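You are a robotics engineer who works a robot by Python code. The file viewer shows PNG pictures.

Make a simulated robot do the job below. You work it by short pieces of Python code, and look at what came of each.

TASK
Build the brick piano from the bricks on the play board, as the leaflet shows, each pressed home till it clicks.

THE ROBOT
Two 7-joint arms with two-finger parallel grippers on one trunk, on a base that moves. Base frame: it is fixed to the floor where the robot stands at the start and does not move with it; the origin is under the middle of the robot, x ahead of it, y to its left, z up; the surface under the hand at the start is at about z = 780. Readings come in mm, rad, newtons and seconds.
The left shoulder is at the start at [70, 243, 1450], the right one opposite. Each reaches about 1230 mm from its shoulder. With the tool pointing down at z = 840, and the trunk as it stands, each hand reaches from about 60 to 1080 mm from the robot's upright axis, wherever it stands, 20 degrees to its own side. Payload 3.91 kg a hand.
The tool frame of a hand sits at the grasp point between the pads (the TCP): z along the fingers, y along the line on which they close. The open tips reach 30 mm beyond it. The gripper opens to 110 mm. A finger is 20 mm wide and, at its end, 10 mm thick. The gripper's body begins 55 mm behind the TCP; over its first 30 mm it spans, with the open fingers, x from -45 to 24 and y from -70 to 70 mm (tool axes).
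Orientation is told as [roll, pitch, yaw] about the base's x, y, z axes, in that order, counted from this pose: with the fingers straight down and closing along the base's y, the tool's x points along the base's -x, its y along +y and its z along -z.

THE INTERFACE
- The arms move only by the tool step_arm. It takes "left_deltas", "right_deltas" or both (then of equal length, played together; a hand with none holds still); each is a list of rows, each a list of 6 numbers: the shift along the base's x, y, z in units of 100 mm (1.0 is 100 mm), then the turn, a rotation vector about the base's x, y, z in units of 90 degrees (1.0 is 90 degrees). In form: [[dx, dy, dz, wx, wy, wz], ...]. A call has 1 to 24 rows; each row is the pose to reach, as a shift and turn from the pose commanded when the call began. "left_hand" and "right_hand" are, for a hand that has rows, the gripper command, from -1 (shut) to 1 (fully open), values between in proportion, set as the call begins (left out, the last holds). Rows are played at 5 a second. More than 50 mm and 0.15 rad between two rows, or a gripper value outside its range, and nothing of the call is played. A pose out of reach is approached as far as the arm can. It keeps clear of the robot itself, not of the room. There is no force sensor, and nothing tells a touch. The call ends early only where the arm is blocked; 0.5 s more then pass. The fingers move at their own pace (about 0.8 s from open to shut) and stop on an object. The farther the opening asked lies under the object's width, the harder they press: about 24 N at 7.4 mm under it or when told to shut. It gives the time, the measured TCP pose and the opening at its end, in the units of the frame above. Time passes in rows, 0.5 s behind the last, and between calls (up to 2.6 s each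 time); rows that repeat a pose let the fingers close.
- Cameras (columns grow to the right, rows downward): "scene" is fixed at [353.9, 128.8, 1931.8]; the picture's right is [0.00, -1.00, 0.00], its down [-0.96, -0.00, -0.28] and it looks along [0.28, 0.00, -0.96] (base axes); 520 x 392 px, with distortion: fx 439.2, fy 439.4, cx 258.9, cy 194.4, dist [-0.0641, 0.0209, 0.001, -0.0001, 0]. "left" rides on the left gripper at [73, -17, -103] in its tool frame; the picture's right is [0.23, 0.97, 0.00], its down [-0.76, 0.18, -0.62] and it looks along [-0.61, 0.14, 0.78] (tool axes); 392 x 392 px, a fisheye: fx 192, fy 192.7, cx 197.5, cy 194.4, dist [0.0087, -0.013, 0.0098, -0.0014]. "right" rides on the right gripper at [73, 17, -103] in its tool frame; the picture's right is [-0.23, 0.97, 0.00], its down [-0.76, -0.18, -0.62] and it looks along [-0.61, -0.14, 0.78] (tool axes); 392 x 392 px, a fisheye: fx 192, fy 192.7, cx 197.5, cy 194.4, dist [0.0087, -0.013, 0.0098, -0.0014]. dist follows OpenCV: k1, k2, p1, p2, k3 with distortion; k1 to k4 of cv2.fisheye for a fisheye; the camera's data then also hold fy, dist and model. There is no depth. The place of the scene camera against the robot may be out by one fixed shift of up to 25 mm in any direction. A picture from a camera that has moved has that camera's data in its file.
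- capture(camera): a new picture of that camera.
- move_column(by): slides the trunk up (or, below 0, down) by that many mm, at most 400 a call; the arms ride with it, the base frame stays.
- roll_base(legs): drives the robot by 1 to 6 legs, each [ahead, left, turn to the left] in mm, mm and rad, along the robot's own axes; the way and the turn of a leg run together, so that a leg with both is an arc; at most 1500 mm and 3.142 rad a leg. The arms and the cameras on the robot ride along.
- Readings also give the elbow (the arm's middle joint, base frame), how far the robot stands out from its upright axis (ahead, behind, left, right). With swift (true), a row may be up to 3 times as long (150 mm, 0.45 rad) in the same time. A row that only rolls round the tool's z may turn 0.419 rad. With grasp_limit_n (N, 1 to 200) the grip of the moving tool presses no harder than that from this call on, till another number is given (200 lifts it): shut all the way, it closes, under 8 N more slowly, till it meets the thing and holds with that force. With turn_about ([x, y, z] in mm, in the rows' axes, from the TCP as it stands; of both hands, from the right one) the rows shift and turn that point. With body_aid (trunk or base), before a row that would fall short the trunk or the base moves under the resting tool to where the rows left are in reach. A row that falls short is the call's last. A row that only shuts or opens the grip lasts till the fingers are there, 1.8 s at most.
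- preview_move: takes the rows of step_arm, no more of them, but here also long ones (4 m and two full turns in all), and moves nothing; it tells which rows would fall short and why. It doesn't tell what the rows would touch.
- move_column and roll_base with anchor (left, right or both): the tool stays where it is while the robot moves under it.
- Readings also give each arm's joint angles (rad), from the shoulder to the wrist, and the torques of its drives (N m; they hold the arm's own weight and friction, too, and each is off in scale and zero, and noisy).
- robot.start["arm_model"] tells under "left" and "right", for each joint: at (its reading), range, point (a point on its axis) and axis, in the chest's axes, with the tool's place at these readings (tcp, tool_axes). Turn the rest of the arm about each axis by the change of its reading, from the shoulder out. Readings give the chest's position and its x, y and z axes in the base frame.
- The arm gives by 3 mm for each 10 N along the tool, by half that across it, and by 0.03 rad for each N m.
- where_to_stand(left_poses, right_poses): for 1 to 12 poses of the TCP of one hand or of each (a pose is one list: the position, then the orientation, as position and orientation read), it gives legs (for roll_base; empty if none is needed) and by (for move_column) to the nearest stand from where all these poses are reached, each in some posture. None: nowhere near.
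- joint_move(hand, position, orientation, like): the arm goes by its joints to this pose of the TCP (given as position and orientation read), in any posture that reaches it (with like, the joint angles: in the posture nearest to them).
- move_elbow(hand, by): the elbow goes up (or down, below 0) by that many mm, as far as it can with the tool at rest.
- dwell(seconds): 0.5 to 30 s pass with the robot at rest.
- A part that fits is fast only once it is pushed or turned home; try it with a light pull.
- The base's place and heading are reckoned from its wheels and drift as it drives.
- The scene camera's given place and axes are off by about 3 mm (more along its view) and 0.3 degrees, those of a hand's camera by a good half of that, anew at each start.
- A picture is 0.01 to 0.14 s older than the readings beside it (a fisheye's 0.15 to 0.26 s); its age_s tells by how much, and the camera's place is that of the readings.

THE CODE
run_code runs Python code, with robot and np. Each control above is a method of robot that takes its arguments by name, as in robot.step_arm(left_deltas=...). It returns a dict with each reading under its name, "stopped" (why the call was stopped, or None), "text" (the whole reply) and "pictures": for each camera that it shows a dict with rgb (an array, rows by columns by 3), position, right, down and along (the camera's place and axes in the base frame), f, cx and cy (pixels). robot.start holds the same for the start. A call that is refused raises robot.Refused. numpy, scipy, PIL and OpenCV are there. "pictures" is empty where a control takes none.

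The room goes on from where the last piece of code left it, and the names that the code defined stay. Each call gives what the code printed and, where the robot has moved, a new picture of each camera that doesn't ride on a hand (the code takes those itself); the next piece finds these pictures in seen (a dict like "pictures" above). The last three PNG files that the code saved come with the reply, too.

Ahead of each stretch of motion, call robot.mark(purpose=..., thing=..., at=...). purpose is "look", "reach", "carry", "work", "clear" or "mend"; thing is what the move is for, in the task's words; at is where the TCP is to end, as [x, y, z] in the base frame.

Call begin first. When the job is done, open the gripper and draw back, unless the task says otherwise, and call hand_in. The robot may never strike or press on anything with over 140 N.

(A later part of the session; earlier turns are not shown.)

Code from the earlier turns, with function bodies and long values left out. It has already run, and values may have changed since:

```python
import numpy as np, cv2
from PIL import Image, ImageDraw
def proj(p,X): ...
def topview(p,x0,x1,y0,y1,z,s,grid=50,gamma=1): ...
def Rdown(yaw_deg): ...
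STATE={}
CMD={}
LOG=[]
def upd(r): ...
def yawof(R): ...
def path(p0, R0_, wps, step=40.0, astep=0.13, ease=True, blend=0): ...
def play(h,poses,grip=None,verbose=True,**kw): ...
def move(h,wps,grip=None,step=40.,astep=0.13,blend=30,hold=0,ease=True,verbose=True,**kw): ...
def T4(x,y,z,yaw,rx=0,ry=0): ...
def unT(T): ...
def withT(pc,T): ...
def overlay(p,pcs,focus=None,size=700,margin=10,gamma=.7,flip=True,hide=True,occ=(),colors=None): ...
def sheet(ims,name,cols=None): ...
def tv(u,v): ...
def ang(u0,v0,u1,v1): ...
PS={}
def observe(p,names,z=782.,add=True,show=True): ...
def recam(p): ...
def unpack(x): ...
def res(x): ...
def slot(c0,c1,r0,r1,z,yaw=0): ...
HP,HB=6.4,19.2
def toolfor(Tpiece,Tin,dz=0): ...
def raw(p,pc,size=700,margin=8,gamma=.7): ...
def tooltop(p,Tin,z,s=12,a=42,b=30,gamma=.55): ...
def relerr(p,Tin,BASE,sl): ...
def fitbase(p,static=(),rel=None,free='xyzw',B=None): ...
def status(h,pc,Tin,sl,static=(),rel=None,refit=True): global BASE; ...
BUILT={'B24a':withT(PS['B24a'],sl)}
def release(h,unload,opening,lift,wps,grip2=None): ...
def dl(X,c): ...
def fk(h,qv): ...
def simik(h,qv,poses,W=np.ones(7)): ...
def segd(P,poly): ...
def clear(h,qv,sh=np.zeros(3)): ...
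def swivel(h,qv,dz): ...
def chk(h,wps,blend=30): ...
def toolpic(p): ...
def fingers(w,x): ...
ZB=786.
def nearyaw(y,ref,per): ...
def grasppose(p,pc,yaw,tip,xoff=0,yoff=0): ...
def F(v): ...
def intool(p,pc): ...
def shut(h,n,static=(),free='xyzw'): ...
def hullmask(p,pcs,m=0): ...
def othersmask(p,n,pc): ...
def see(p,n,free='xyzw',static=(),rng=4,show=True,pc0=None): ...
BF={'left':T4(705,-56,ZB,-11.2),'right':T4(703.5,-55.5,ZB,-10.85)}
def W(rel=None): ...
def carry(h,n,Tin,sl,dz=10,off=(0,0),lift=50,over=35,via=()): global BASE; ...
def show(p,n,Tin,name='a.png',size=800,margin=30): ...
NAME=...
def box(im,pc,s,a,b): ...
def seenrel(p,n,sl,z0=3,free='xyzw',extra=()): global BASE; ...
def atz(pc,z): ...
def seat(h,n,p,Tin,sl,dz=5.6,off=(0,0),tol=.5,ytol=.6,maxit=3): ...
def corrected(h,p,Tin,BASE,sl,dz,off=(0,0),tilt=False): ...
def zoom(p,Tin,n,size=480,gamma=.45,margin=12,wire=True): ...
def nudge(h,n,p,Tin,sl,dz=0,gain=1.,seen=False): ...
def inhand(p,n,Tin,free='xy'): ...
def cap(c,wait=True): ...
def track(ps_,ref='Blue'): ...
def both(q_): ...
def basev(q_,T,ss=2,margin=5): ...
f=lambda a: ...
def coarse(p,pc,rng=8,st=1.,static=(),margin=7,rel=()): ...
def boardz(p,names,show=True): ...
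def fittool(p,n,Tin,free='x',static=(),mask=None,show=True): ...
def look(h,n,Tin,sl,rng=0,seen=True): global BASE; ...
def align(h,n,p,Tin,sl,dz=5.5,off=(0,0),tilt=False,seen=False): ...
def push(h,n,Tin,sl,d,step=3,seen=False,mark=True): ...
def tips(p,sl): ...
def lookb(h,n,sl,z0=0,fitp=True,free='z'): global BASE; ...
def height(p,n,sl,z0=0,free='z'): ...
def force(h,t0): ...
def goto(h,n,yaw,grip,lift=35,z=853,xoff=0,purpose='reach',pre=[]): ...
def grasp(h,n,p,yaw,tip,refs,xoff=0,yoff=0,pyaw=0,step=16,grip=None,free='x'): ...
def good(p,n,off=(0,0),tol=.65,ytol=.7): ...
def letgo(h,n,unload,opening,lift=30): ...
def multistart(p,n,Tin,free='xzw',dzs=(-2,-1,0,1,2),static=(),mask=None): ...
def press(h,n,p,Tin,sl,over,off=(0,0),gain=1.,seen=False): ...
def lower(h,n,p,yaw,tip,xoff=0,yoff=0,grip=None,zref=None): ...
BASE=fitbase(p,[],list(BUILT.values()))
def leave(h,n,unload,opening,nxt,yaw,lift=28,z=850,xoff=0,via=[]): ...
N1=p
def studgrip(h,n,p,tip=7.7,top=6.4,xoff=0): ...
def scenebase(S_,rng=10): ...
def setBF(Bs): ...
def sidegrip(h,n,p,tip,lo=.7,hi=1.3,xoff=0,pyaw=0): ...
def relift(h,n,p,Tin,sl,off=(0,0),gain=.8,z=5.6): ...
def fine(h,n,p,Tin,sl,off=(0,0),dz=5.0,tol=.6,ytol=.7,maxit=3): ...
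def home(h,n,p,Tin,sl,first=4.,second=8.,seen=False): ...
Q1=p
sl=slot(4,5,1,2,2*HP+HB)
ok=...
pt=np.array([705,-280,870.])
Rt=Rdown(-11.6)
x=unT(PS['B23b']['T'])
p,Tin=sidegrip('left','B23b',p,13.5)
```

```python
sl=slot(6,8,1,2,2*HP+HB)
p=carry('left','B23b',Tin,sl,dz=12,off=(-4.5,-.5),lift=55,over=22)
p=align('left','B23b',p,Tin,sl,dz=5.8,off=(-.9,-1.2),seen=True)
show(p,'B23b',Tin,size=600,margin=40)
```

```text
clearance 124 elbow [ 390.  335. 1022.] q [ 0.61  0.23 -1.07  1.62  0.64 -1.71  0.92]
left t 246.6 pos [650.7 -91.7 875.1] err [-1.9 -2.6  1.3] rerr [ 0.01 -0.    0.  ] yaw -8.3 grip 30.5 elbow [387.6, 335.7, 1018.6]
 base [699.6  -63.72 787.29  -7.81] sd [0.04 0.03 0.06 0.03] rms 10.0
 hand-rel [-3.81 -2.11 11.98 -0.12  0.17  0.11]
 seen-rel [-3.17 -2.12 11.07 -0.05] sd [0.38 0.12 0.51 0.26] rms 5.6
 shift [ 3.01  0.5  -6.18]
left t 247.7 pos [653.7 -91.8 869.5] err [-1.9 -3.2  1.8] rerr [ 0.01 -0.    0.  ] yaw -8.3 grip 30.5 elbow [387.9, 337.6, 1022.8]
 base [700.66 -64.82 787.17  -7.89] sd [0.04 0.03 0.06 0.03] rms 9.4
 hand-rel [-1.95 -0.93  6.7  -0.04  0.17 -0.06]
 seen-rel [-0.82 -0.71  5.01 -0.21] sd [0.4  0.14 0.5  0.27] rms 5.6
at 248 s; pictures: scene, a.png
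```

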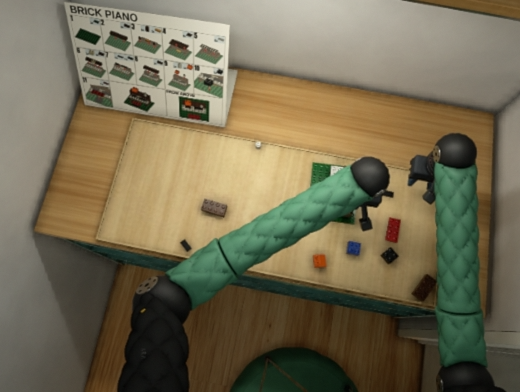

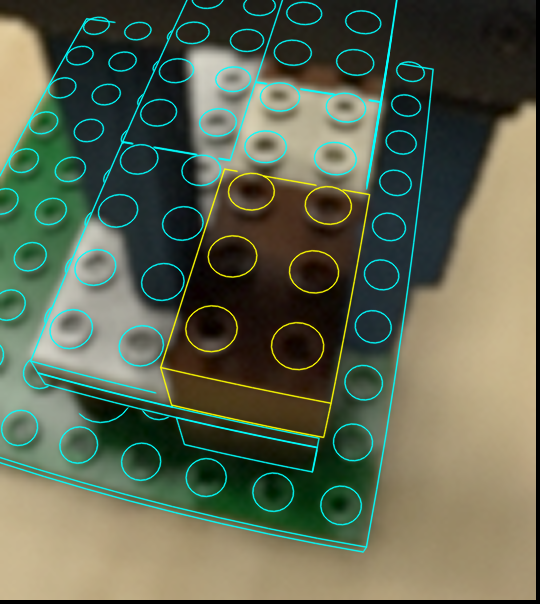

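```python
p=align('left','B23b',p,Tin,sl,dz=5.2,off=(0,.1))
p,ok=fine('left','B23b',p,Tin,sl,off=(-.2,0))
if ok: p,ok=home('left','B23b',p,Tin,sl,first=4,second=9,seen=True)
print(ok)
```

```text
shift [ 2.08  0.76 -1.5 ]
left t 248.7 pos [655.5 -90.1 869. ] err [-2.2 -2.3  2.8] rerr [ 0.01 -0.   -0.  ] yaw -8.3 grip 30.5 elbow [389.0, 336.8, 1019.8]
 base [700.35 -63.92 788.48  -8.08] sd [0.04 0.03 0.06 0.03] rms 9.5
 hand-rel [ 0.23  0.04  4.69  0.15  0.17 -0.06]
left t 250.3 pos [656.4 -89.6 866.5] err [-1.3 -1.8  9. ] rerr [ 0.01  0.   -0.  ] yaw -8.3 grip 30.5 elbow [386.9, 330.7, 1020.8]
 dF about 16 N
 base [701.24 -63.52 787.3   -8.22] sd [0.04 0.03 0.06 0.03] rms 9.6
 hand-rel [ 0.42 -0.01  3.37  0.29  0.29  0.34]
 seen-rel [ 2.03  0.45  0.98 -0.2 ] sd [0.41 0.13 0.53 0.28] rms 5.2
left t 251.9 pos [657.9 -89.3 863.2] err [ 0.2 -1.5 14.7] rerr [ 0.01 -0.01 -0.  ] yaw -8.4 grip 30.5 elbow [383.5, 335.5, 1021.0]
 dF about 20 N
 base [702.6  -63.19 787.55  -8.32] sd [0.04 0.03 0.05 0.02] rms 10.4
 hand-rel [ 0.49 -0.03 -0.28  0.27  0.06 -0.06]
 seen-rel [ 0.81  0.17 -0.18 -0.28] sd [0.15 0.1  0.16 0.28] rms 5.4
True
at 252 s; pictures: scene
```

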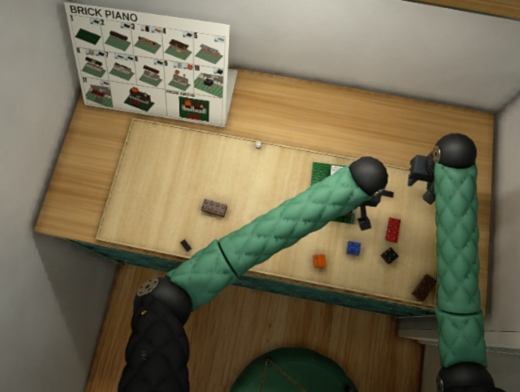

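```python
BUILT['B23b']=withT(PS['B23b'],sl);BF['left']=atz(BASE,ZB)['T'];BF['right']=BF['left']@T4(0,0,0,.4)
PS['T2']=withT(PS['T2'],T4(555.3,328.5,ZB,39.3))
p=leave('left','B23b',12.5,41,'T2',39.3-90,lift=30,z=846,xoff=4.5);U1=p
print(STATE['stands out']);see(p,'T2');see(p,'B24b')
Image.fromarray(p['rgb'][::-1,::-1]).resize((700,700),Image.BICUBIC).save('a.png')
```

```text
clearance 31 elbow [ 224.  676. 1163.] q [ 0.44  0.99 -1.07  1.91  0.87 -1.3  -0.02]
left t 257.5 pos [551.9 329.7 847.7] err [-0.5 -2.3  1.7] rerr [-0.  0. -0.] yaw -50.8 grip 40.7 elbow [221.9, 686.6, 1181.0]
[758.0, 270.0, 784.0, 369.0]
  T2 [553.46 330.08 791.47  39.4 ] d [-1.84  1.58  5.47  0.1 ] sd [0.35 0.26 0.92 0.33] rms 7.9
  B24b [654.57 262.1  778.27  62.84] d [ -0.85   4.58  -9.19 -10.45] sd [ 8.58 10.53  5.44  5.33] rms 3.4
at 258 s; pictures: scene, a.png
```

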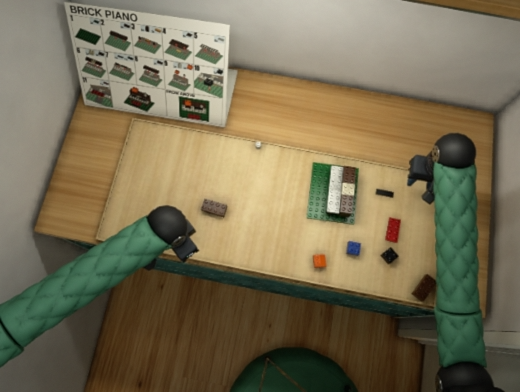

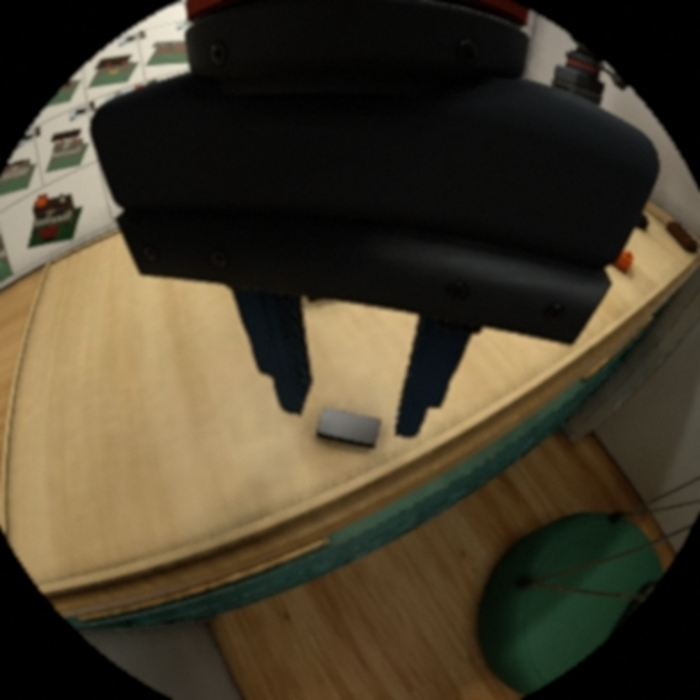

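```python
t2=see(U1,'T2','xyw',pc0=atz(PS['T2'],787))
ims=[]
for q_ in(U1,Q1,N1):
    im=topview(q_,495,590,280,380,787,5.2,grid=20,gamma=.8);ims.append(np.array(im))
sheet(ims,'a.png')
for q_ in(U1,Q1,N1):
    n_=np.array([.985,-.174,0]);t_=np.array([.174,.985,0]);c=np.r_[t2['T'][:2,3],787]
    s=np.arange(-45,-10,.5)
    for lat in(-25,):
        X=c+s[:,None,None]*n_+(lat+np.arange(-6,7))[None,:,None]*t_
        uv=proj(q_,X).astype(np.float32);v=cv2.remap(q_['rgb'],uv[...,0],uv[...,1],cv2.INTER_CUBIC).astype(float).mean((1,2))
        print('cam n',((q_['position']-c)@n_).round(),'h',(q_['position'][2]-787).round(),[(float(a),int(b)) for a,b in zip(s[::2],v[::2])])
```

```text
T2 [555.3  329.01 787.    38.79] d [-0.    0.51  1.   -0.51] sd [0.11 0.09 0.   0.32] rms 8.0
cam n -70.0 h 166.0 [(-45.0, 61), (-44.0, 60), (-43.0, 62), (-42.0, 67), (-41.0, 75), (-40.0, 80), (-39.0, 79), (-38.0, 73), (-37.0, 66), (-36.0, 58), (-35.0, 54), (-34.0, 52), (-33.0, 55), (-32.0, 68), (-31.0, 98), (-30.0, 129), (-29.0, 146), (-28.0, 150), (-27.0, 148), (-26.0, 142), (-25.0, 137), (-24.0, 138), (-23.0, 140), (-22.0, 140), (-21.0, 135), (-20.0, 121), (-19.0, 101), (-18.0, 83), (-17.0, 73), (-16.0, 65), (-15.0, 54), (-14.0, 47), (-13.0, 50), (-12.0, 57), (-11.0, 63)]
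cam n -29.0 h 178.0 [(-45.0, 37), (-44.0, 37), (-43.0, 36), (-42.0, 36), (-41.0, 42), (-40.0, 54), (-39.0, 62), (-38.0, 63), (-37.0, 61), (-36.0, 55), (-35.0, 49), (-34.0, 50), (-33.0, 69), (-32.0, 95), (-31.0, 113), (-30.0, 120), (-29.0, 119), (-28.0, 112), (-27.0, 102), (-26.0, 97), (-25.0, 99), (-24.0, 103), (-23.0, 108), (-22.0, 112), (-21.0, 114), (-20.0, 116), (-19.0, 117), (-18.0, 118), (-17.0, 119), (-16.0, 120), (-15.0, 121), (-14.0, 122), (-13.0, 122), (-12.0, 122), (-11.0, 122)]
cam n 49.0 h 169.0 [(-45.0, 0), (-44.0, 0), (-43.0, 0), (-42.0, 0), (-41.0, 0), (-40.0, 0), (-39.0, 0), (-38.0, 0), (-37.0, 0), (-36.0, 0), (-35.0, 0), (-34.0, 0), (-33.0, 0), (-32.0, 0), (-31.0, 0), (-30.0, 0), (-29.0, 2), (-28.0, 9), (-27.0, 19), (-26.0, 30), (-25.0, 43), (-24.0, 55), (-23.0, 68), (-22.0, 82), (-21.0, 96), (-20.0, 110), (-19.0, 124), (-18.0, 138), (-17.0, 152), (-16.0, 161), (-15.0, 159), (-14.0, 159), (-13.0, 158), (-12.0, 157), (-11.0, 157)]
at 258 s; pictures: a.png
```

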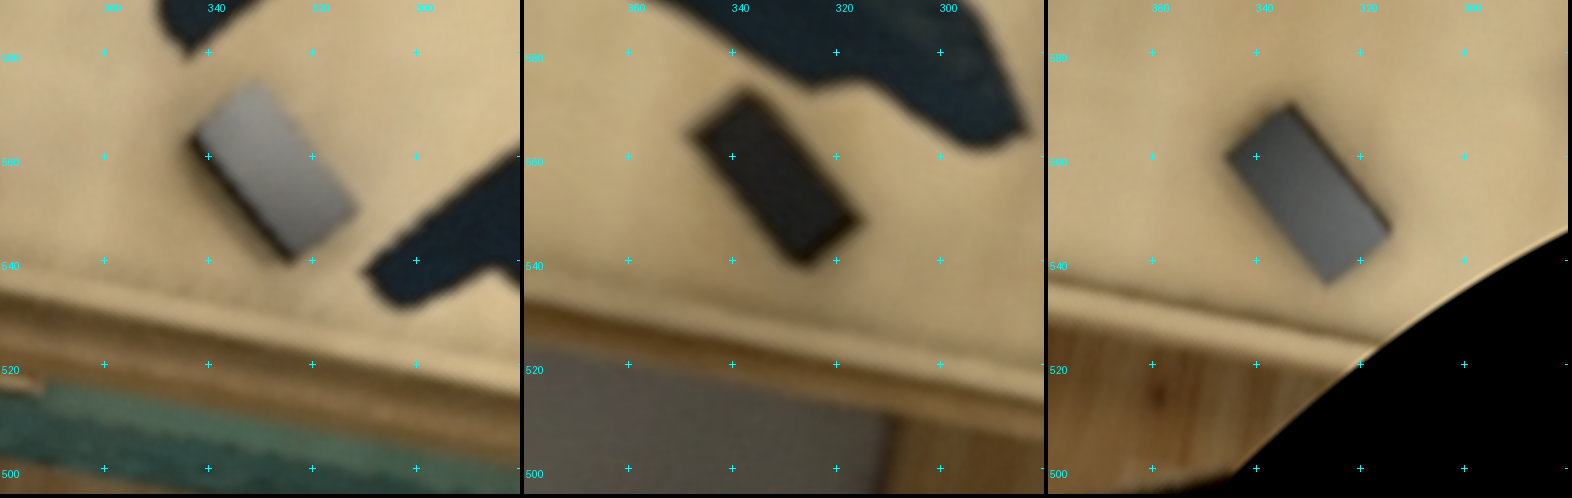

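```python
PS['T2']=see(U1,'T2','xyw',pc0=atz(PS['T2'],787.4));x=unT(PS['T2']['T'])
pt,Rt=grasppose(U1,PS['T2'],x[3]-90,3.2,xoff=-5)
robot.mark(purpose='reach',thing=NAME['T2'],at=F(pt))
move('left',[(pt+[0,0,14],Rt),(pt+[0,0,4],Rt)],step=12,blend=6,grip=39)
p=cap('left');U2=p;print(p['TT'][:3,3],LOG[-1][2]['left_position'])
for g_ in(.7,1.3,2): GAM=g_;see(p,'T2',rng=0)
GAM=1.3
pc=see(p,'T2','xyw',rng=2,pc0=atz(PS['T2'],787.4));print(unT(intool(p,pc)))
sheet([overlay(p,[pc],size=600,margin=25)],'a.png')
```

```text
T2 [555.13 329.1  787.4   38.9 ] d [-0.17  0.6   1.4  -0.4 ] sd [0.11 0.09 0.   0.33] rms 8.0
left t 259.1 pos [557.  325.6 825.5] err [-1.8 -1.9  2.7] rerr [-0.01 -0.01  0.  ] yaw -50.8 grip 38.6 elbow [226.4, 677.4, 1164.4]
[557.  325.7 825.4] [557.0, 325.6, 825.5]
  T2 [556.75 327.89 780.99  40.11] d [ 1.62 -1.21 -6.41  1.21] sd [0.37 0.31 1.01 0.24] rms 7.9
  T2 [554.54 329.74 787.3   39.81] d [-0.59  0.64 -0.1   0.91] sd [0.53 0.4  1.37 0.34] rms 7.4
  T2 [551.01 333.32 797.8   39.32] d [-4.12  4.22 10.4   0.42] sd [0.59 0.49 1.53 0.6 ] rms 5.4
  T2 [554.52 329.8  787.4   39.84] d [-0.61  0.7   0.    0.94] sd [0.16 0.13 0.   0.34] rms 7.4
[   5.01    0.64   37.97   89.46 -179.6    -0.05]
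at 260 s; pictures: scene, a.png
```

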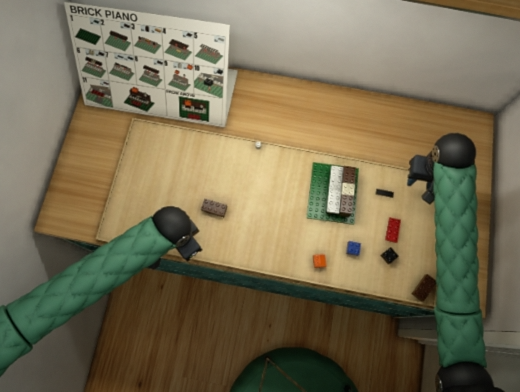

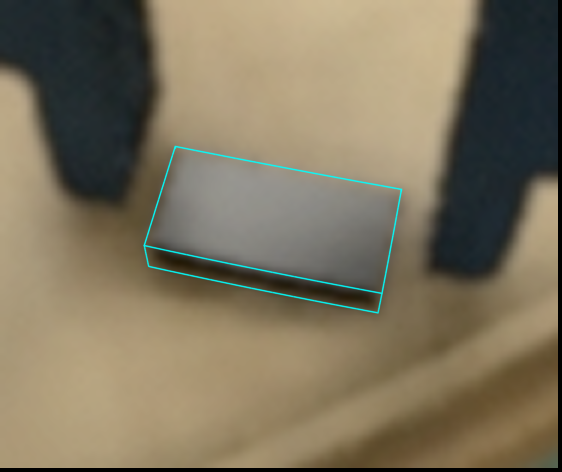

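```python
PS['T2']=pc
pt=CMD['left'][0]+[0,0,-4.6]
move('left',[(pt,None)],step=3,ease=False)
move('left',[(pt,None)],grip=0)
p=cap('left');U3=p;print(p['TT'][:3,3])
T=T4(5,0,33.4,90,180,0)
for g_ in(1,1.3): GAM=g_;Tin=fittool(p,'T2',T,'xw')
fittool(p,'T2',Tin,'xzw')
sheet([zoom(p,Tin,'T2',gamma=.7,size=550),zoom(p,Tin,'T2',gamma=.7,size=550,wire=False)],'a.png')
```

```text
left t 260.4 pos [558.1 325.6 819.6] err [-0.7 -1.9  1.4] rerr [-0.01 -0.01  0.01] yaw -50.7 grip 38.6 elbow [226.0, 675.6, 1160.4]
left t 261.0 pos [558.  325.2 819.9] err [-0.8 -2.3  1.7] rerr [ 0.   -0.01  0.  ] yaw -50.9 grip 31.1 elbow [228.1, 676.0, 1162.9]
[558.  325.2 819.9]
 in tool [ 3.58  0.   33.4  89.28] sd [0.05 0.   0.   0.36] rms 7.1
 in tool [ 3.59  0.   33.4  89.35] sd [0.07 0.   0.   0.47] rms 6.3
 in tool [ 6.52  0.   27.16 89.47] sd [0.66 0.   1.39 0.45] rms 6.3
at 262 s; pictures: scene, a.png
```

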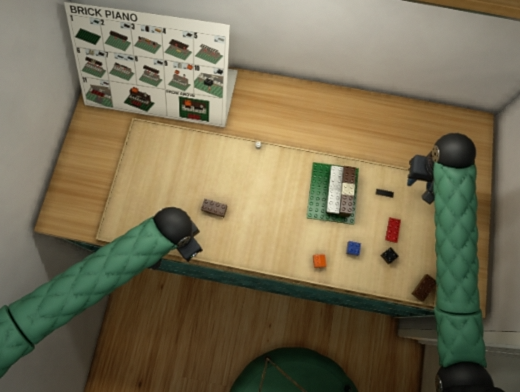

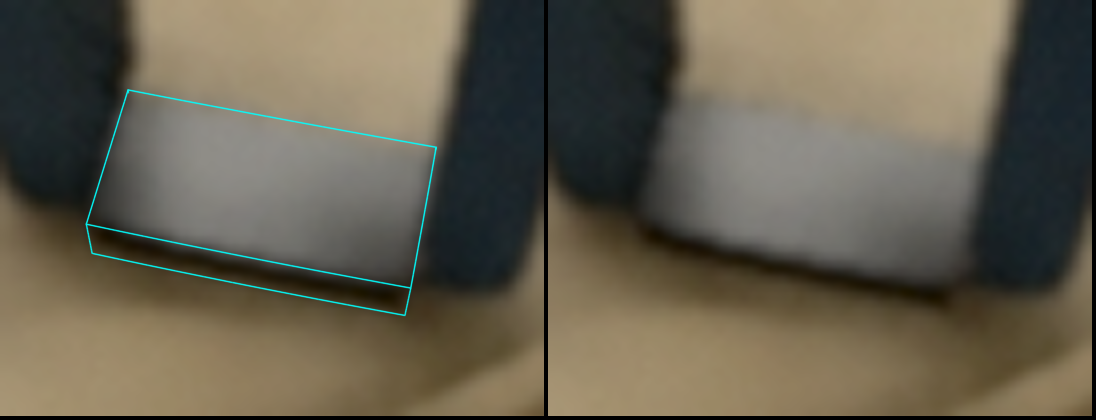

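```python
Tin=T4(3.9,0,32.8,89.8,180,0)
sl=slot(2,3,3,3,3*HP+HB,180)
print(yawof(toolfor(BF['left']@sl,Tin)[1]))
p=carry('left','T2',Tin,sl,dz=12,off=(0,-5),lift=50,over=22)
show(p,'T2',Tin,size=900,margin=70)
```

```text
81.48482170829449
 clearance 28 elbow [362. 261. 993.] q [ 0.52  0.08 -0.76  1.44  0.41 -1.77  2.17]
left t 266.9 pos [731.1 -70.5 872.8] err [-3.3 -3.6  3.6] rerr [ 0.  0. -0.] yaw 81.4 grip 31.1 elbow [356.1, 262.9, 993.3]
 base [699.45 -62.53 786.4   -8.18] sd [0.03 0.03 0.05 0.02] rms 9.1
 hand-rel [ 0.2  -1.71 14.09 -0.26 -0.12 -0.17]
 seen-rel [-3.87  5.94 26.16 -0.79] sd [0.1  0.25 0.43 0.33] rms 5.4
at 267 s; pictures: scene, a.png
```

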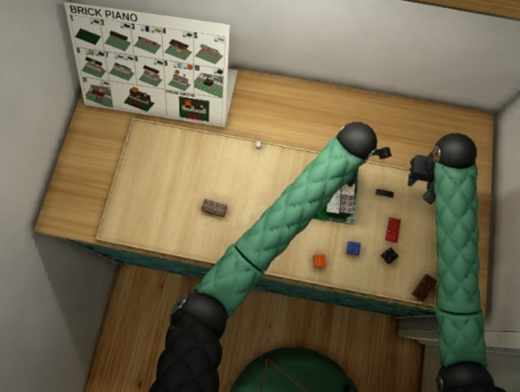

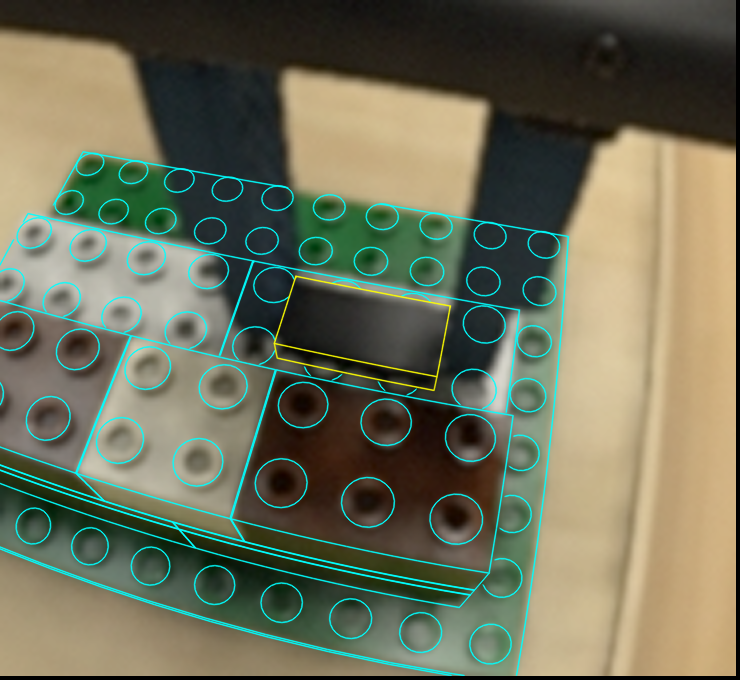

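```python
p=align('left','T2',p,Tin,sl,dz=6,off=(0,-1.2))
p,ok=fine('left','T2',p,Tin,sl,off=(0,0));print(ok)
```

```text
shift [ 0.11 -0.53 -8.09]
left t 268.4 pos [732.3 -69.9 864.3] err [-2.2 -2.4  3.2] rerr [0.   0.   0.01] yaw 82.0 grip 31.1 elbow [358.6, 265.4, 990.2]
 base [699.81 -63.37 786.78  -8.  ] sd [0.02 0.03 0.05 0.02] rms 8.8
 hand-rel [-1.14 -2.37  6.3   0.25 -0.17 -0.06]
 shift [-1.19 -1.81 -1.3 ]
left t 269.4 pos [732.1 -71.6 863.4] err [-1.2 -2.3  3.6] rerr [ 0.  0. -0.] yaw 81.5 grip 31.1 elbow [354.4, 265.7, 995.9]
 base [700.46 -63.31 787.82  -8.12] sd [0.02 0.03 0.04 0.02] rms 9.5
 hand-rel [-0.42 -0.55  4.57 -0.21 -0.12 -0.23]
 shift [-0.31 -0.29  0.43]
left t 270.2 pos [732.2 -71.5 863.5] err [-0.8 -1.9  3.3] rerr [ 0.  0. -0.] yaw 81.5 grip 31.1 elbow [354.4, 265.7, 995.9]
 base [700.5  -63.31 787.78  -8.15] sd [0.02 0.03 0.05 0.02] rms 9.0
 hand-rel [-0.38 -0.54  4.51 -0.18 -0.12 -0.23]
 shift [-0.28 -0.29  0.49]
left t 271.8 pos [730.7 -70.6 860.8] err [-2.  -0.8  0.1] rerr [ 0.01  0.   -0.  ] yaw 81.8 grip 31.1 elbow [356.8, 264.0, 989.8]
 base [699.97 -62.97 785.38  -8.46] sd [0.02 0.03 0.05 0.02] rms 9.0
 hand-rel [ 0.71 -1.13  4.21  0.48 -0.29 -0.29]
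False
at 272 s; pictures: scene
```

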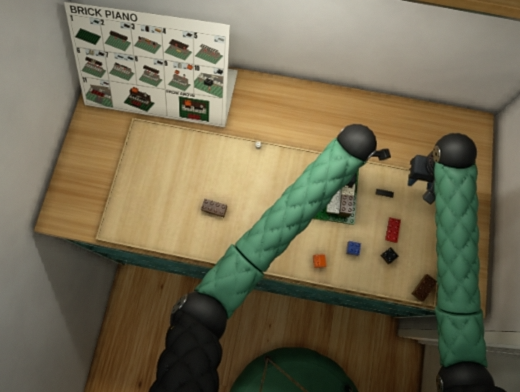

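```python
print([np.array(s['left_joint torques'])[:4] for h,c,s in LOG[-5:]])
p=align('left','T2',p,Tin,sl,dz=5.3,off=(.15,.35))
show(p,'T2',Tin,size=700,margin=25)
```

```text
[array([ 54.69, -12.36,   7.97,  15.26]), array([ 55.38, -10.93,   8.52,  16.46]), array([ 55.91, -11.17,   8.34,  15.67]), array([ 55.19, -11.48,   8.5 ,  14.84]), array([ 54.72, -11.84,   8.05,  16.31])]
 shift [ 0.37 -1.55  1.09]
left t 272.8 pos [731.4 -72.9 863.7] err [-1.7 -1.5  1.9] rerr [ 0.01  0.   -0.  ] yaw 81.4 grip 31.1 elbow [355.7, 262.2, 991.1]
 base [699.78 -63.76 787.66  -8.66] sd [0.02 0.03 0.05 0.02] rms 8.5
 hand-rel [-0.3   0.03  4.83  0.23 -0.29 -0.23]
at 273 s; pictures: scene, a.png
```

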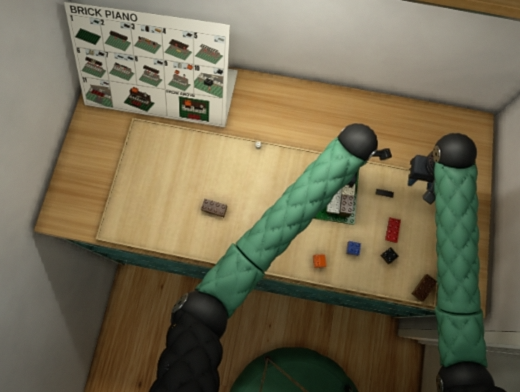

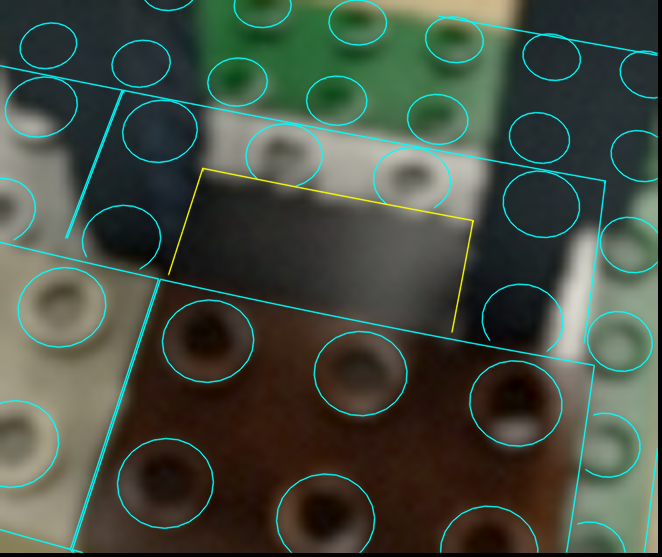

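```python
p=push('left','T2',Tin,sl,7,step=2.5);print(tips(p,sl)[:3]);fittool(p,'T2',Tin,'x',static=[BASE]+W())
```

```text
left t 274.3 pos [732.5 -73.9 861.1] err [-0.6 -2.5  6.3] rerr [ 0.01 -0.    0.  ] yaw 81.5 grip 31.1 elbow [358.0, 260.3, 993.5]
 dF about 12 N
 base [701.41 -64.93 787.42  -8.64] sd [0.02 0.03 0.05 0.02] rms 8.5
 hand-rel [-0.06 -0.14  2.46  0.32 -0.4  -0.06]
[-0.06 -4.02  5.28]
 in tool [ 4.04  0.   32.8  89.8 ] sd [0.09 0.   0.   0.  ] rms 4.8
at 275 s; pictures: scene
```

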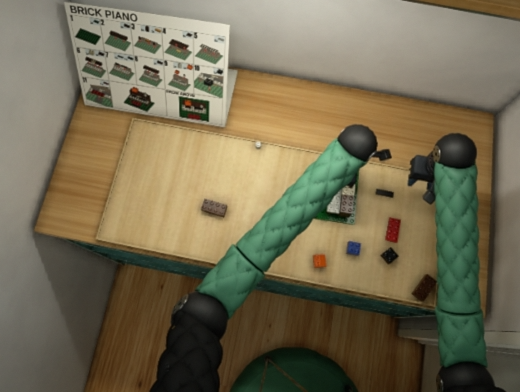

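```python
def toppress(h,n,sl,over,w_open,w_press,shift,depth=5.):
    neutral=CMD[h][0]+[0,0,over];R=CMD[h][1]
    robot.mark(purpose='work',thing=NAME[n],at=F(neutral+[0,0,2]))
    move(h,[(neutral,None)],step=10,verbose=False)
    q0=neutral+R[:,0]*shift
    play(h,[(neutral,R),(neutral+[0,0,1],R),(q0+[0,0,6],R),(q0+[0,0,9.5],R)],grip=w_open,verbose=False)
    t0=np.array(STATE[h+'_joint torques'])
    play(h,[(q0+[0,0,9.5],R)]*2+[(q0+[0,0,z],R) for z in np.r_[7,np.linspace(4,-depth,4)]],grip=w_press);force(h,t0)
    return lookb(h,n,sl,fitp=False)
p=toppress('left','T2',sl,4.7,37,11,-.8,6)
```

```text
left t 278.9 pos [732.2 -71.3 862.2] err [-1.  -0.7  8.7] rerr [0. 0. 0.] yaw 81.5 grip 11.3 elbow [358.9, 260.9, 991.6]
 F about 20 N
 base [700.72 -63.63 786.72  -8.7 ] rms 9.5 tips rel [-0.24 -5.12  7.08] over top -0.62
at 279 s; pictures: scene
```

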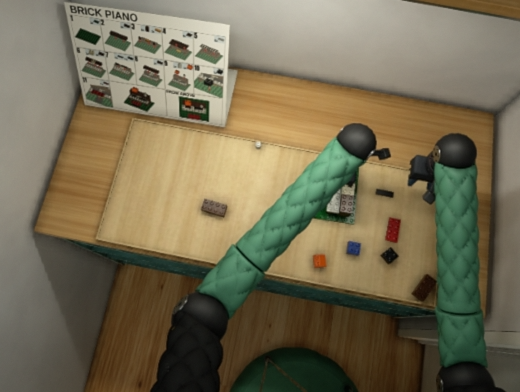

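```python
BUILT['T2']=withT(PS['T2'],sl);BF['left']=atz(BASE,ZB)['T'];BF['right']=BF['left']@T4(0,0,0,.4)
PS['B24b']=withT(PS['B24b'],T4(655.4,257.8,ZB,73.2))
p=goto('left','B24b',73.2,None,lift=45,z=860);V1=p
PS['B24b']=see(p,'B24b')
p=cap('right');PS['T3']=see(p,'T3',rng=4);x=unT(PS['T3']['T'])
pt,Rt=grasppose(p,PS['T3'],x[3]-90,14,xoff=4.8)
chk('right',[(pt,Rt)])
robot.mark(purpose='reach',thing=NAME['T3'],at=F(pt-[0,0,10]))
move('right',[(pt+[0,0,22],Rt),(pt,Rt)],grip=57,step=25,blend=15)
p=cap('right');V2=p
PS['T3']=see(p,'T3');see(p,'Red');see(p,'K22')
BASE=withT(BASE,BF['right']);BASE=coarse(p,BASE,rng=4,rel=list(BUILT.values()));BASE=fitbase(p,[],list(BUILT.values()));p['base']=BASE['T'].copy()
for n in('B23a','Tan','B23b','P44a','P44b','B24c'):height(p,n,BUILT[n]['T'])
sheet([overlay(p,[BASE]+W()+[PS['T3']],size=760,margin=5),overlay(p,[],[BASE]+W()+[PS['T3']],size=760,margin=5)],'a.png')
```

```text
clearance 190 elbow [ 229.  518. 1011.] q [ 0.28  0.57 -0.56  1.79  0.64 -1.71  1.87]
left t 282.7 pos [652.2 257.2 863.8] err [-3.2 -0.6  3.8] rerr [-0.  0.  0.] yaw 73.2 grip 11.3 elbow [226.1, 525.0, 1011.8]
  B24b [653.7  256.96 788.79  72.96] d [-1.7  -0.84  2.79 -0.24] sd [0.06 0.12 0.33 0.17] rms 6.1
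  T3 [ 700.34 -205.77  788.24   78.43] d [ 0.03 -2.    1.38  0.02] sd [0.06 0.07 0.18 0.11] rms 9.1
 clearance 90 elbow [ 204. -262.  924.] q [ 0.18  0.04 -0.12  1.66  0.06 -1.83  0.33]
right t 284.6 pos [ 692.2 -206.7  830.3] err [ 0.3 -2.5  2.1] rerr [-0.   -0.01 -0.  ] yaw -11.9 grip 56.5 elbow [199.0, -263.9, 922.0]
  T3 [ 699.13 -205.57  786.9    78.11] d [-1.21  0.2  -1.34 -0.33] sd [0.13 0.08 0.24 0.15] rms 6.8
  Red [ 597.35 -220.24  786.3   -13.94] d [-0.86 -0.26 -1.4  -0.14] sd [0.04 0.05 0.13 0.07] rms 5.8
  K22 [ 531.8  -210.11  782.8   -49.18] d [ 2.79 -7.45 -3.48  2.43] sd [ 3.12  7.88  5.92 24.29] rms 2.3
 base [701.03 -64.18 786.65  -8.5    0.     0.  ] rms 12.0
   B23a seen [ 0.    0.   -0.09 -0.  ] sd [0.   0.   0.06 0.  ] rms 10.0
   Tan seen [ 0.   -0.    0.06 -0.  ] sd [0.   0.   0.01 0.  ] rms 13.7
   B23b seen [-0.   -0.   -0.13 -0.  ] sd [0.   0.   0.02 0.  ] rms 11.6
   P44a seen [ 0.   -0.    5.25 -0.  ] sd [0.   0.   1.19 0.  ] rms 2.4
   P44b seen [ 0.   0.   1.3 -0. ] sd [0.   0.   0.43 0.  ] rms 3.1
   B24c seen [ 0.    0.   -7.46 -0.  ] sd [0.   0.   1.29 0.  ] rms 2.3
at 285 s; pictures: scene, a.png
```

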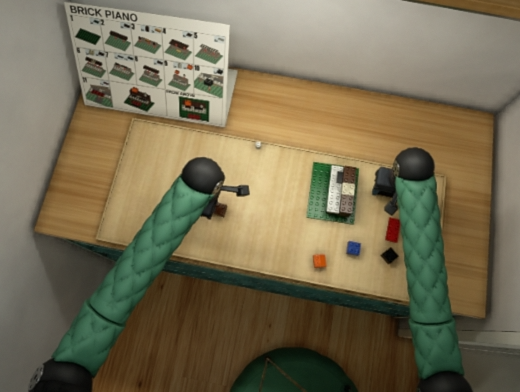

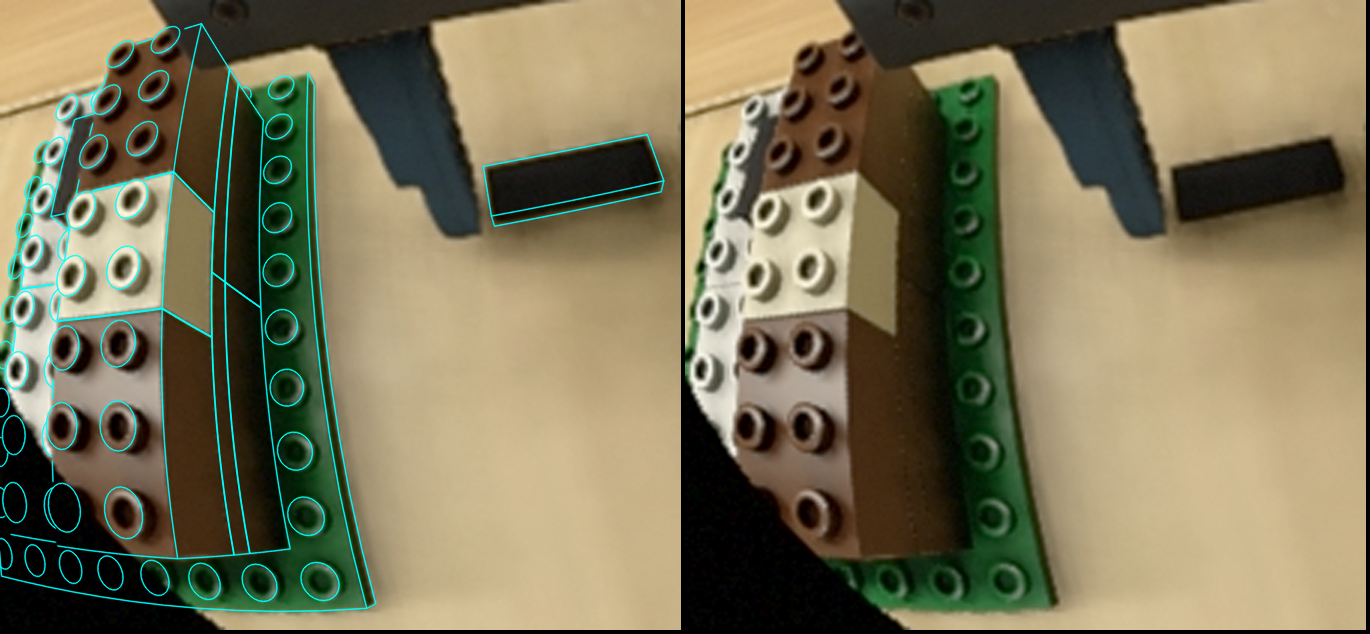

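```python
BF['right']=atz(BASE,ZB)['T']
PS['T3']=see(V2,'T3','xyw',rng=0,pc0=atz(PS['T3'],786.6));x=unT(PS['T3']['T'])
pt,Rt=grasppose(V2,PS['T3'],x[3]-90,3.7,xoff=4.8)
move('right',[(pt,Rt)],step=5,ease=False)
move('right',[(pt,Rt)],grip=0)
p=cap('right');V3=p
BASE=fitbase(p,[],list(BUILT.values()));z=BASE['T'][2,3];see(p,'Red',rng=2)
Tin=fittool(p,'T3',T4(-4.8,0,p['TT'][2,3]-z,90,180,0),'xw');fittool(p,'T3',Tin,'xzw')
sheet([zoom(p,Tin,'T3',gamma=.6,size=550),zoom(p,Tin,'T3',gamma=.6,size=550,wire=False)],'a.png')
```

```text
T3 [ 699.29 -205.6   786.6    78.05] d [ 0.17 -0.03 -0.3  -0.06] sd [0.04 0.06 0.   0.15] rms 6.8
right t 286.2 pos [ 693.1 -204.8  820.5] err [-1.3 -2.6  2.6] rerr [-0.   -0.01 -0.  ] yaw -11.9 grip 56.5 elbow [195.1, -264.2, 924.1]
right t 287.1 pos [ 692.8 -205.1  821.3] err [-1.6 -2.9  3.4] rerr [ 0. -0. -0.] yaw -11.9 grip 47.0 elbow [195.1, -264.2, 924.1]
 base [700.93 -63.69 787.05  -8.47   0.     0.  ] rms 10.3
  Red [ 597.61 -219.76  786.5   -13.94] d [-0.61  0.22 -1.19 -0.14] sd [0.04 0.05 0.12 0.07] rms 5.2
 in tool [-6.43  0.   34.25 89.97] sd [0.04 0.   0.   0.17] rms 5.7
 in tool [-6.45  0.   34.26 89.96] sd [0.27 0.   0.43 0.17] rms 5.7
at 288 s; pictures: scene, a.png
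```

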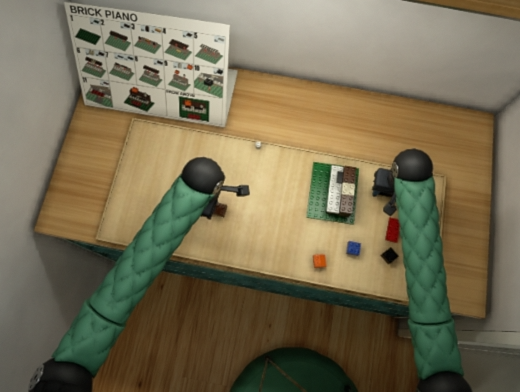

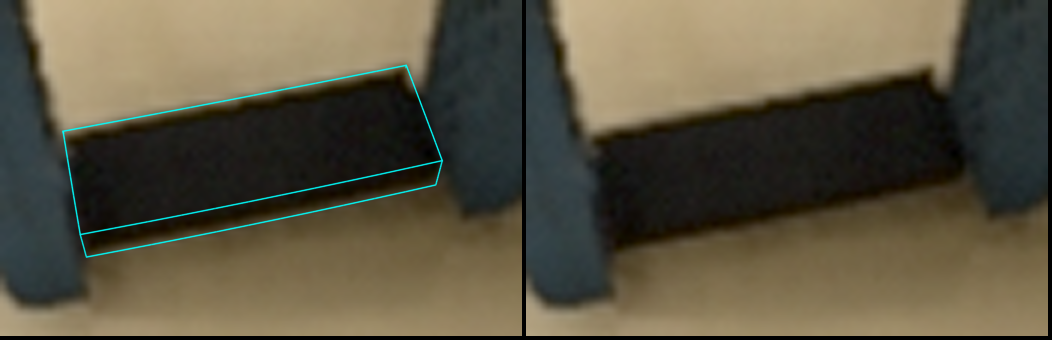

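```python
sl=slot(5,7,3,3,3*HP+HB)
print(yawof(toolfor(BF['right']@sl,Tin)[1]))
p=carry('right','T3',Tin,sl,dz=11,off=(0,4),lift=75,over=24)
p=align('right','T3',p,Tin,sl,dz=5.8,off=(0,1.))
show(p,'T3',Tin,size=800,margin=45)
```

```text
-98.53659544987396
 clearance 126 elbow [187. -35. 963.] q [ 0.16 -0.4   0.03  1.69 -0.41 -1.83  1.64]
right t 291.1 pos [676.6 -59.  871.9] err [-1.1 -0.8  2.2] rerr [-0.01  0.   -0.  ] yaw -98.5 grip 47.0 elbow [201.7, -172.9, 930.4]
 base [701.01 -64.47 786.19  -8.37] sd [0.01 0.02 0.03 0.01] rms 10.6
 hand-rel [-1.08  3.08 12.71 -0.03 -0.4   0.06]
 seen-rel [-1.95  1.1  10.17  0.01] sd [0.57 0.38 0.6  0.23] rms 4.7
 shift [ 0.76 -2.22 -6.91]
right t 292.4 pos [677.1 -61.8 866.3] err [-1.3 -1.3  3.6] rerr [-0.01  0.    0.  ] yaw -98.4 grip 47.0 elbow [201.1, -178.4, 928.4]
 base [700.14 -64.4  786.61  -8.36] sd [0.01 0.02 0.03 0.01] rms 9.9
 hand-rel [ 0.94  0.18  6.68 -0.04 -0.4   0.06]
at 293 s; pictures: scene, a.png
```

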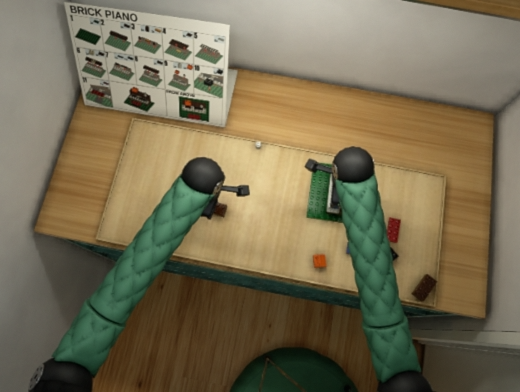

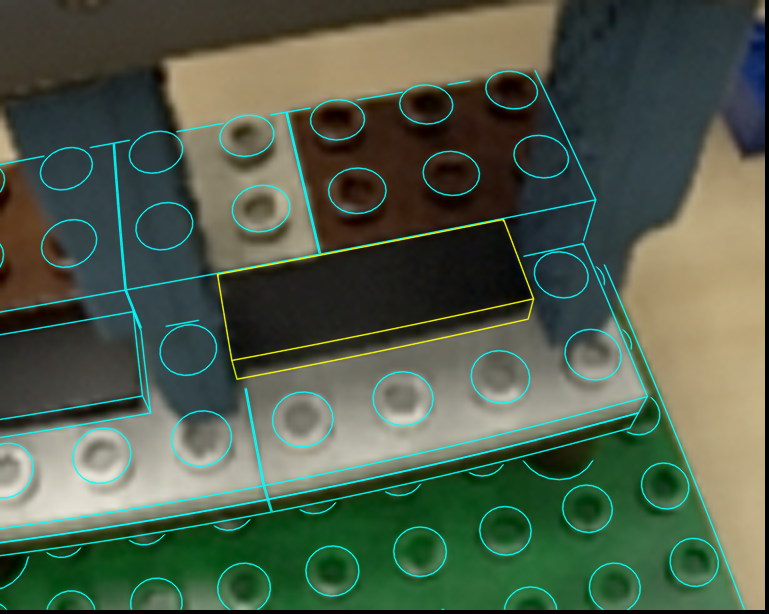

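```python
height(p,'T2',BUILT['T2']['T'])
p,ok=fine('right','T3',p,Tin,sl,off=(0,.05));print(ok)
if ok:
    p=push('right','T3',Tin,sl,p['e'][2]+3.5,step=2.5);print(tips(p,sl)[:3]);fittool(p,'T3',Tin,'x',static=[BASE]+W())
```

```text
T2 seen [0.   0.   0.64 0.  ] sd [0.   0.   0.07 0.  ] rms 11.7
 shift [-0.58  0.01 -1.68]
right t 293.5 pos [676.3 -62.4 863.5] err [-1.5 -2.   2.4] rerr [-0.01  0.    0.  ] yaw -98.4 grip 47.0 elbow [199.3, -178.5, 927.6]
 base [699.9  -64.27 786.43  -8.36] sd [0.01 0.02 0.03 0.01] rms 10.0
 hand-rel [ 0.53 -0.22  4.46 -0.04 -0.4   0.06]
True
right t 294.9 pos [677.1 -61.4 861. ] err [-0.7 -1.   7.9] rerr [-0.01  0.    0.  ] yaw -98.4 grip 47.0 elbow [200.7, -176.8, 926.1]
 dF about 12 N
 base [700.78 -63.74 786.43  -8.53] sd [0.01 0.02 0.03 0.01] rms 11.2
 hand-rel [ 0.21  0.13  1.96  0.13 -0.4   0.06]
[0.2  6.58 6.17]
 in tool [-6.95  0.   34.25 89.97] sd [0.05 0.   0.   0.  ] rms 8.8
at 295 s; pictures: scene
```

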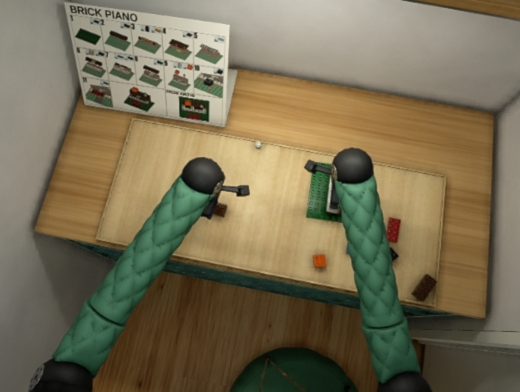

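```python
p=toppress('right','T3',sl,5.5,53,20,-2.0,7.5)
```

```text
right t 299.8 pos [677.5 -63.8 863.6] err [-0.  -1.4 12.5] rerr [-0.01 -0.   -0.  ] yaw -98.5 grip 20.1 elbow [201.1, -175.7, 928.1]
 F about 19 N
 base [700.52 -64.29 787.31  -8.58] rms 10.5 tips rel [1.23 4.85 7.89] over top 0.19
at 300 s; pictures: scene
```

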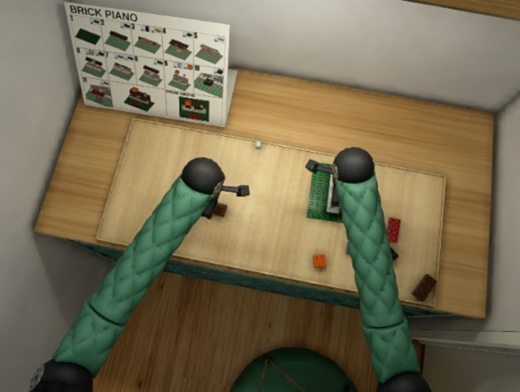

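```python
BUILT['T3']=withT(PS['T3'],sl);BF['right']=atz(BASE,ZB)['T'];BF['left']=BF['right']@T4(0,0,0,-.3)
print(unT(PS['B24d']['T']))
x=unT(PS['B24d']['T']);pt=np.array([x[0],x[1],862]);Rt=Rdown(x[3])
wps=[(CMD['right'][0]+[0,0,50],None),(pt+[0,0,14],Rt),(pt,Rt)]
c=chk('right',wps+[(pt-[0,0,25],Rt)])
r_=simik('right',STATE['right_joint angles'],path(*CMD['right'],wps,blend=25));print(np.array([np.r_[a[1],clear('right',a[0])] for a in r_]).round().T)
```

```text
[ 446.58 -287.81  786.    -38.73    0.      0.  ]
 clearance -23 elbow [ -16. -469.  964.] q [-0.25  0.45 -0.2   2.14  0.38 -1.77  1.08]
[[ 207.  206.  183.  158.  133.  107.   80.   53.   24.   -4.  -11.]
 [-172. -181. -214. -248. -283. -319. -356. -394. -431. -469. -472.]
 [ 930.  928.  920.  914.  912.  914.  919.  929.  943.  962.  964.]
 [ 212.  203.  183.  165.  142.  119.   97.   62.   21.  -20.  -24.]]
at 300 s; pictures: none, as the robot has not moved
```

```python
for h,c,s in LOG:
    if h=='right' and abs(c[0][0]-560)<2: qB=s['right_joint angles'];cB=c
r_=simik('right',qB,path(*cB,[(pt,Rt),(pt-[0,0,25],Rt)]));print('from B24c posture',min(clear('right',a[0]) for a in r_),r_[-1][1])
for wp,yw in(([560,-200,875],-55),([540,-230,875],-50),([520,-240,870],-45),([500,-200,875],-45),([480,-180,875],-40)):
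    w1=[(CMD['right'][0]+[0,0,50],None),(wp,Rdown(yw))]
    r1=simik('right',STATE['right_joint angles'],path(*CMD['right'],w1,blend=25));c1=min(clear('right',a[0]) for a in r1)
    o=[]
    for dz in(-15,-25,-40):
        q2=swivel('right',r1[-1][0],dz);r2=simik('right',q2,path(wp,Rdown(yw),[(pt,Rt),(pt-[0,0,25],Rt)]))
        o.append((fk('right',q2)[2][3].round().tolist(),int(min(clear('right',a[0]) for a in r2))))
    print(wp,int(c1),r1[-1][1].round(),o)
```

```text
from B24c posture 62.403106924157434 [ -23.68 -150.98  923.28]
[560, -200, 875] 84 [ 109. -362.  922.] [([89.0, -267.0, 908.0], 77), ([89.0, -267.0, 908.0], 77), ([89.0, -267.0, 908.0], 77)]
[540, -230, 875] 62 [  87. -395.  929.] [([74.0, -335.0, 915.0], 39), ([67.0, -273.0, 908.0], 90), ([67.0, -273.0, 908.0], 90)]
[520, -240, 870] 40 [  68. -417.  936.] [([56.0, -366.0, 922.0], 27), ([47.0, -309.0, 912.0], 84), ([44.0, -272.0, 909.0], 98)]
[500, -200, 875] 57 [  61. -399.  930.] [([41.0, -333.0, 915.0], 39), ([30.0, -276.0, 910.0], 88), ([30.0, -276.0, 910.0], 88)]
[480, -180, 875] 50 [  53. -404.  932.] [([29.0, -339.0, 917.0], 37), ([15.0, -282.0, 911.0], 87), ([15.0, -282.0, 911.0], 87)]
at 300 s; pictures: none, as the robot has not moved
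```

```python
robot.mark(purpose='reach',thing=NAME['B24d'],at=F(pt))
move('right',[(CMD['right'][0]+[0,0,50],None),([530,-235,875],Rdown(-48))],blend=25)
r=robot.move_elbow(hand='right',by=-40);upd(r);print(r['stopped'],STATE['right_elbow'],STATE['stands out'])
c=chk('right',[(pt,Rt),(pt-[0,0,25],Rt)])
if c>25:
    move('right',[(pt,Rt)],grip=35,step=30);print(STATE['stands out'])
    p=X1=cap('right');PS['B24d']=see(p,'B24d',rng=4)
    sheet([overlay(p,[PS['B24d']],size=500,margin=30)],'a.png')
```

```text
right t 302.6 pos [ 528.6 -237.3  878.3] err [-1.4 -2.3  3.3] rerr [ 0. -0.  0.] yaw -47.9 grip 20.1 elbow [73.1, -411.7, 934.5]
None [50.5, -275.8, 906.0] [714.0, 270.0, 624.0, 335.0]
 clearance 94 elbow [ -42. -329.  926.] q [-0.28  0.16 -0.01  2.14  0.16 -1.85  0.77]
right t 305.2 pos [ 445.  -289.9  864.5] err [-1.6 -2.1  2.5] rerr [-0. -0. -0.] yaw -38.8 grip 35.1 elbow [-40.6, -326.6, 928.7]
[714.0, 270.0, 622.0, 397.0]
  B24d [ 444.37 -287.12  787.04  -39.33] d [-2.21  0.69  1.04 -0.6 ] sd [0.1  0.14 0.32 0.17] rms 6.7
at 306 s; pictures: scene, a.png
```

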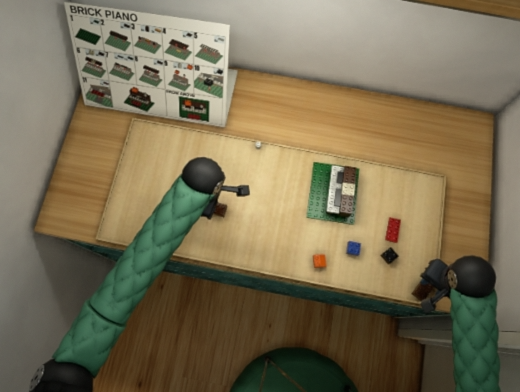

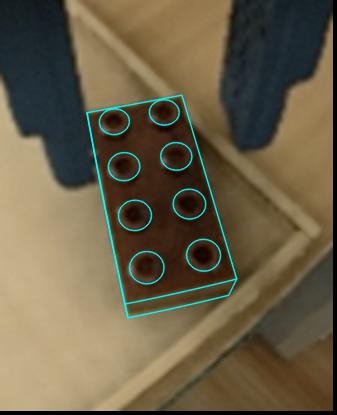

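```python
p=cap('left');PS['B24b']=see(p,'B24b');x=unT(PS['B24b']['T'])
pt,Rt=grasppose(p,PS['B24b'],x[3],21.)
robot.mark(purpose='reach',thing=NAME['B24b'],at=F(pt))
play('left',[(pt+[0,0,z],Rt) for z in(21,17,11,5,1.5,0)],grip=34)
p=cap('left');PS['B24b']=see(p,'B24b',rng=2);print(unT(intool(p,PS['B24b'])))
p,Tin=studgrip('left','B24b',p,top=19.2)
```

```text
B24b [653.87 257.67 787.12  72.86] d [ 0.17  0.71 -1.66 -0.1 ] sd [0.07 0.13 0.39 0.21] rms 5.5
left t 307.2 pos [655.  257.5 837.8] err [-1.8 -0.2  1.3] rerr [-0.01  0.01  0.01] yaw 73.2 grip 34.4 elbow [223.3, 517.5, 1011.8]
  B24b [654.47 258.08 786.66  73.21] d [ 0.6   0.42 -0.46  0.34] sd [0.06 0.12 0.22 0.14] rms 4.6
[ -0.79   0.48  51.13 179.96 179.89   0.4 ]
left t 308.3 pos [654.7 257.2 838.1] err [-2.1 -0.5  1.6] rerr [-0.    0.01 -0.01] yaw 72.6 grip 24.6 elbow [225.9, 515.9, 1010.1]
 in tool [ -1.05   0.1   51.35 179.91] sd [0.12 0.09 0.23 0.21] rms 4.1
at 309 s; pictures: scene, a.png
```

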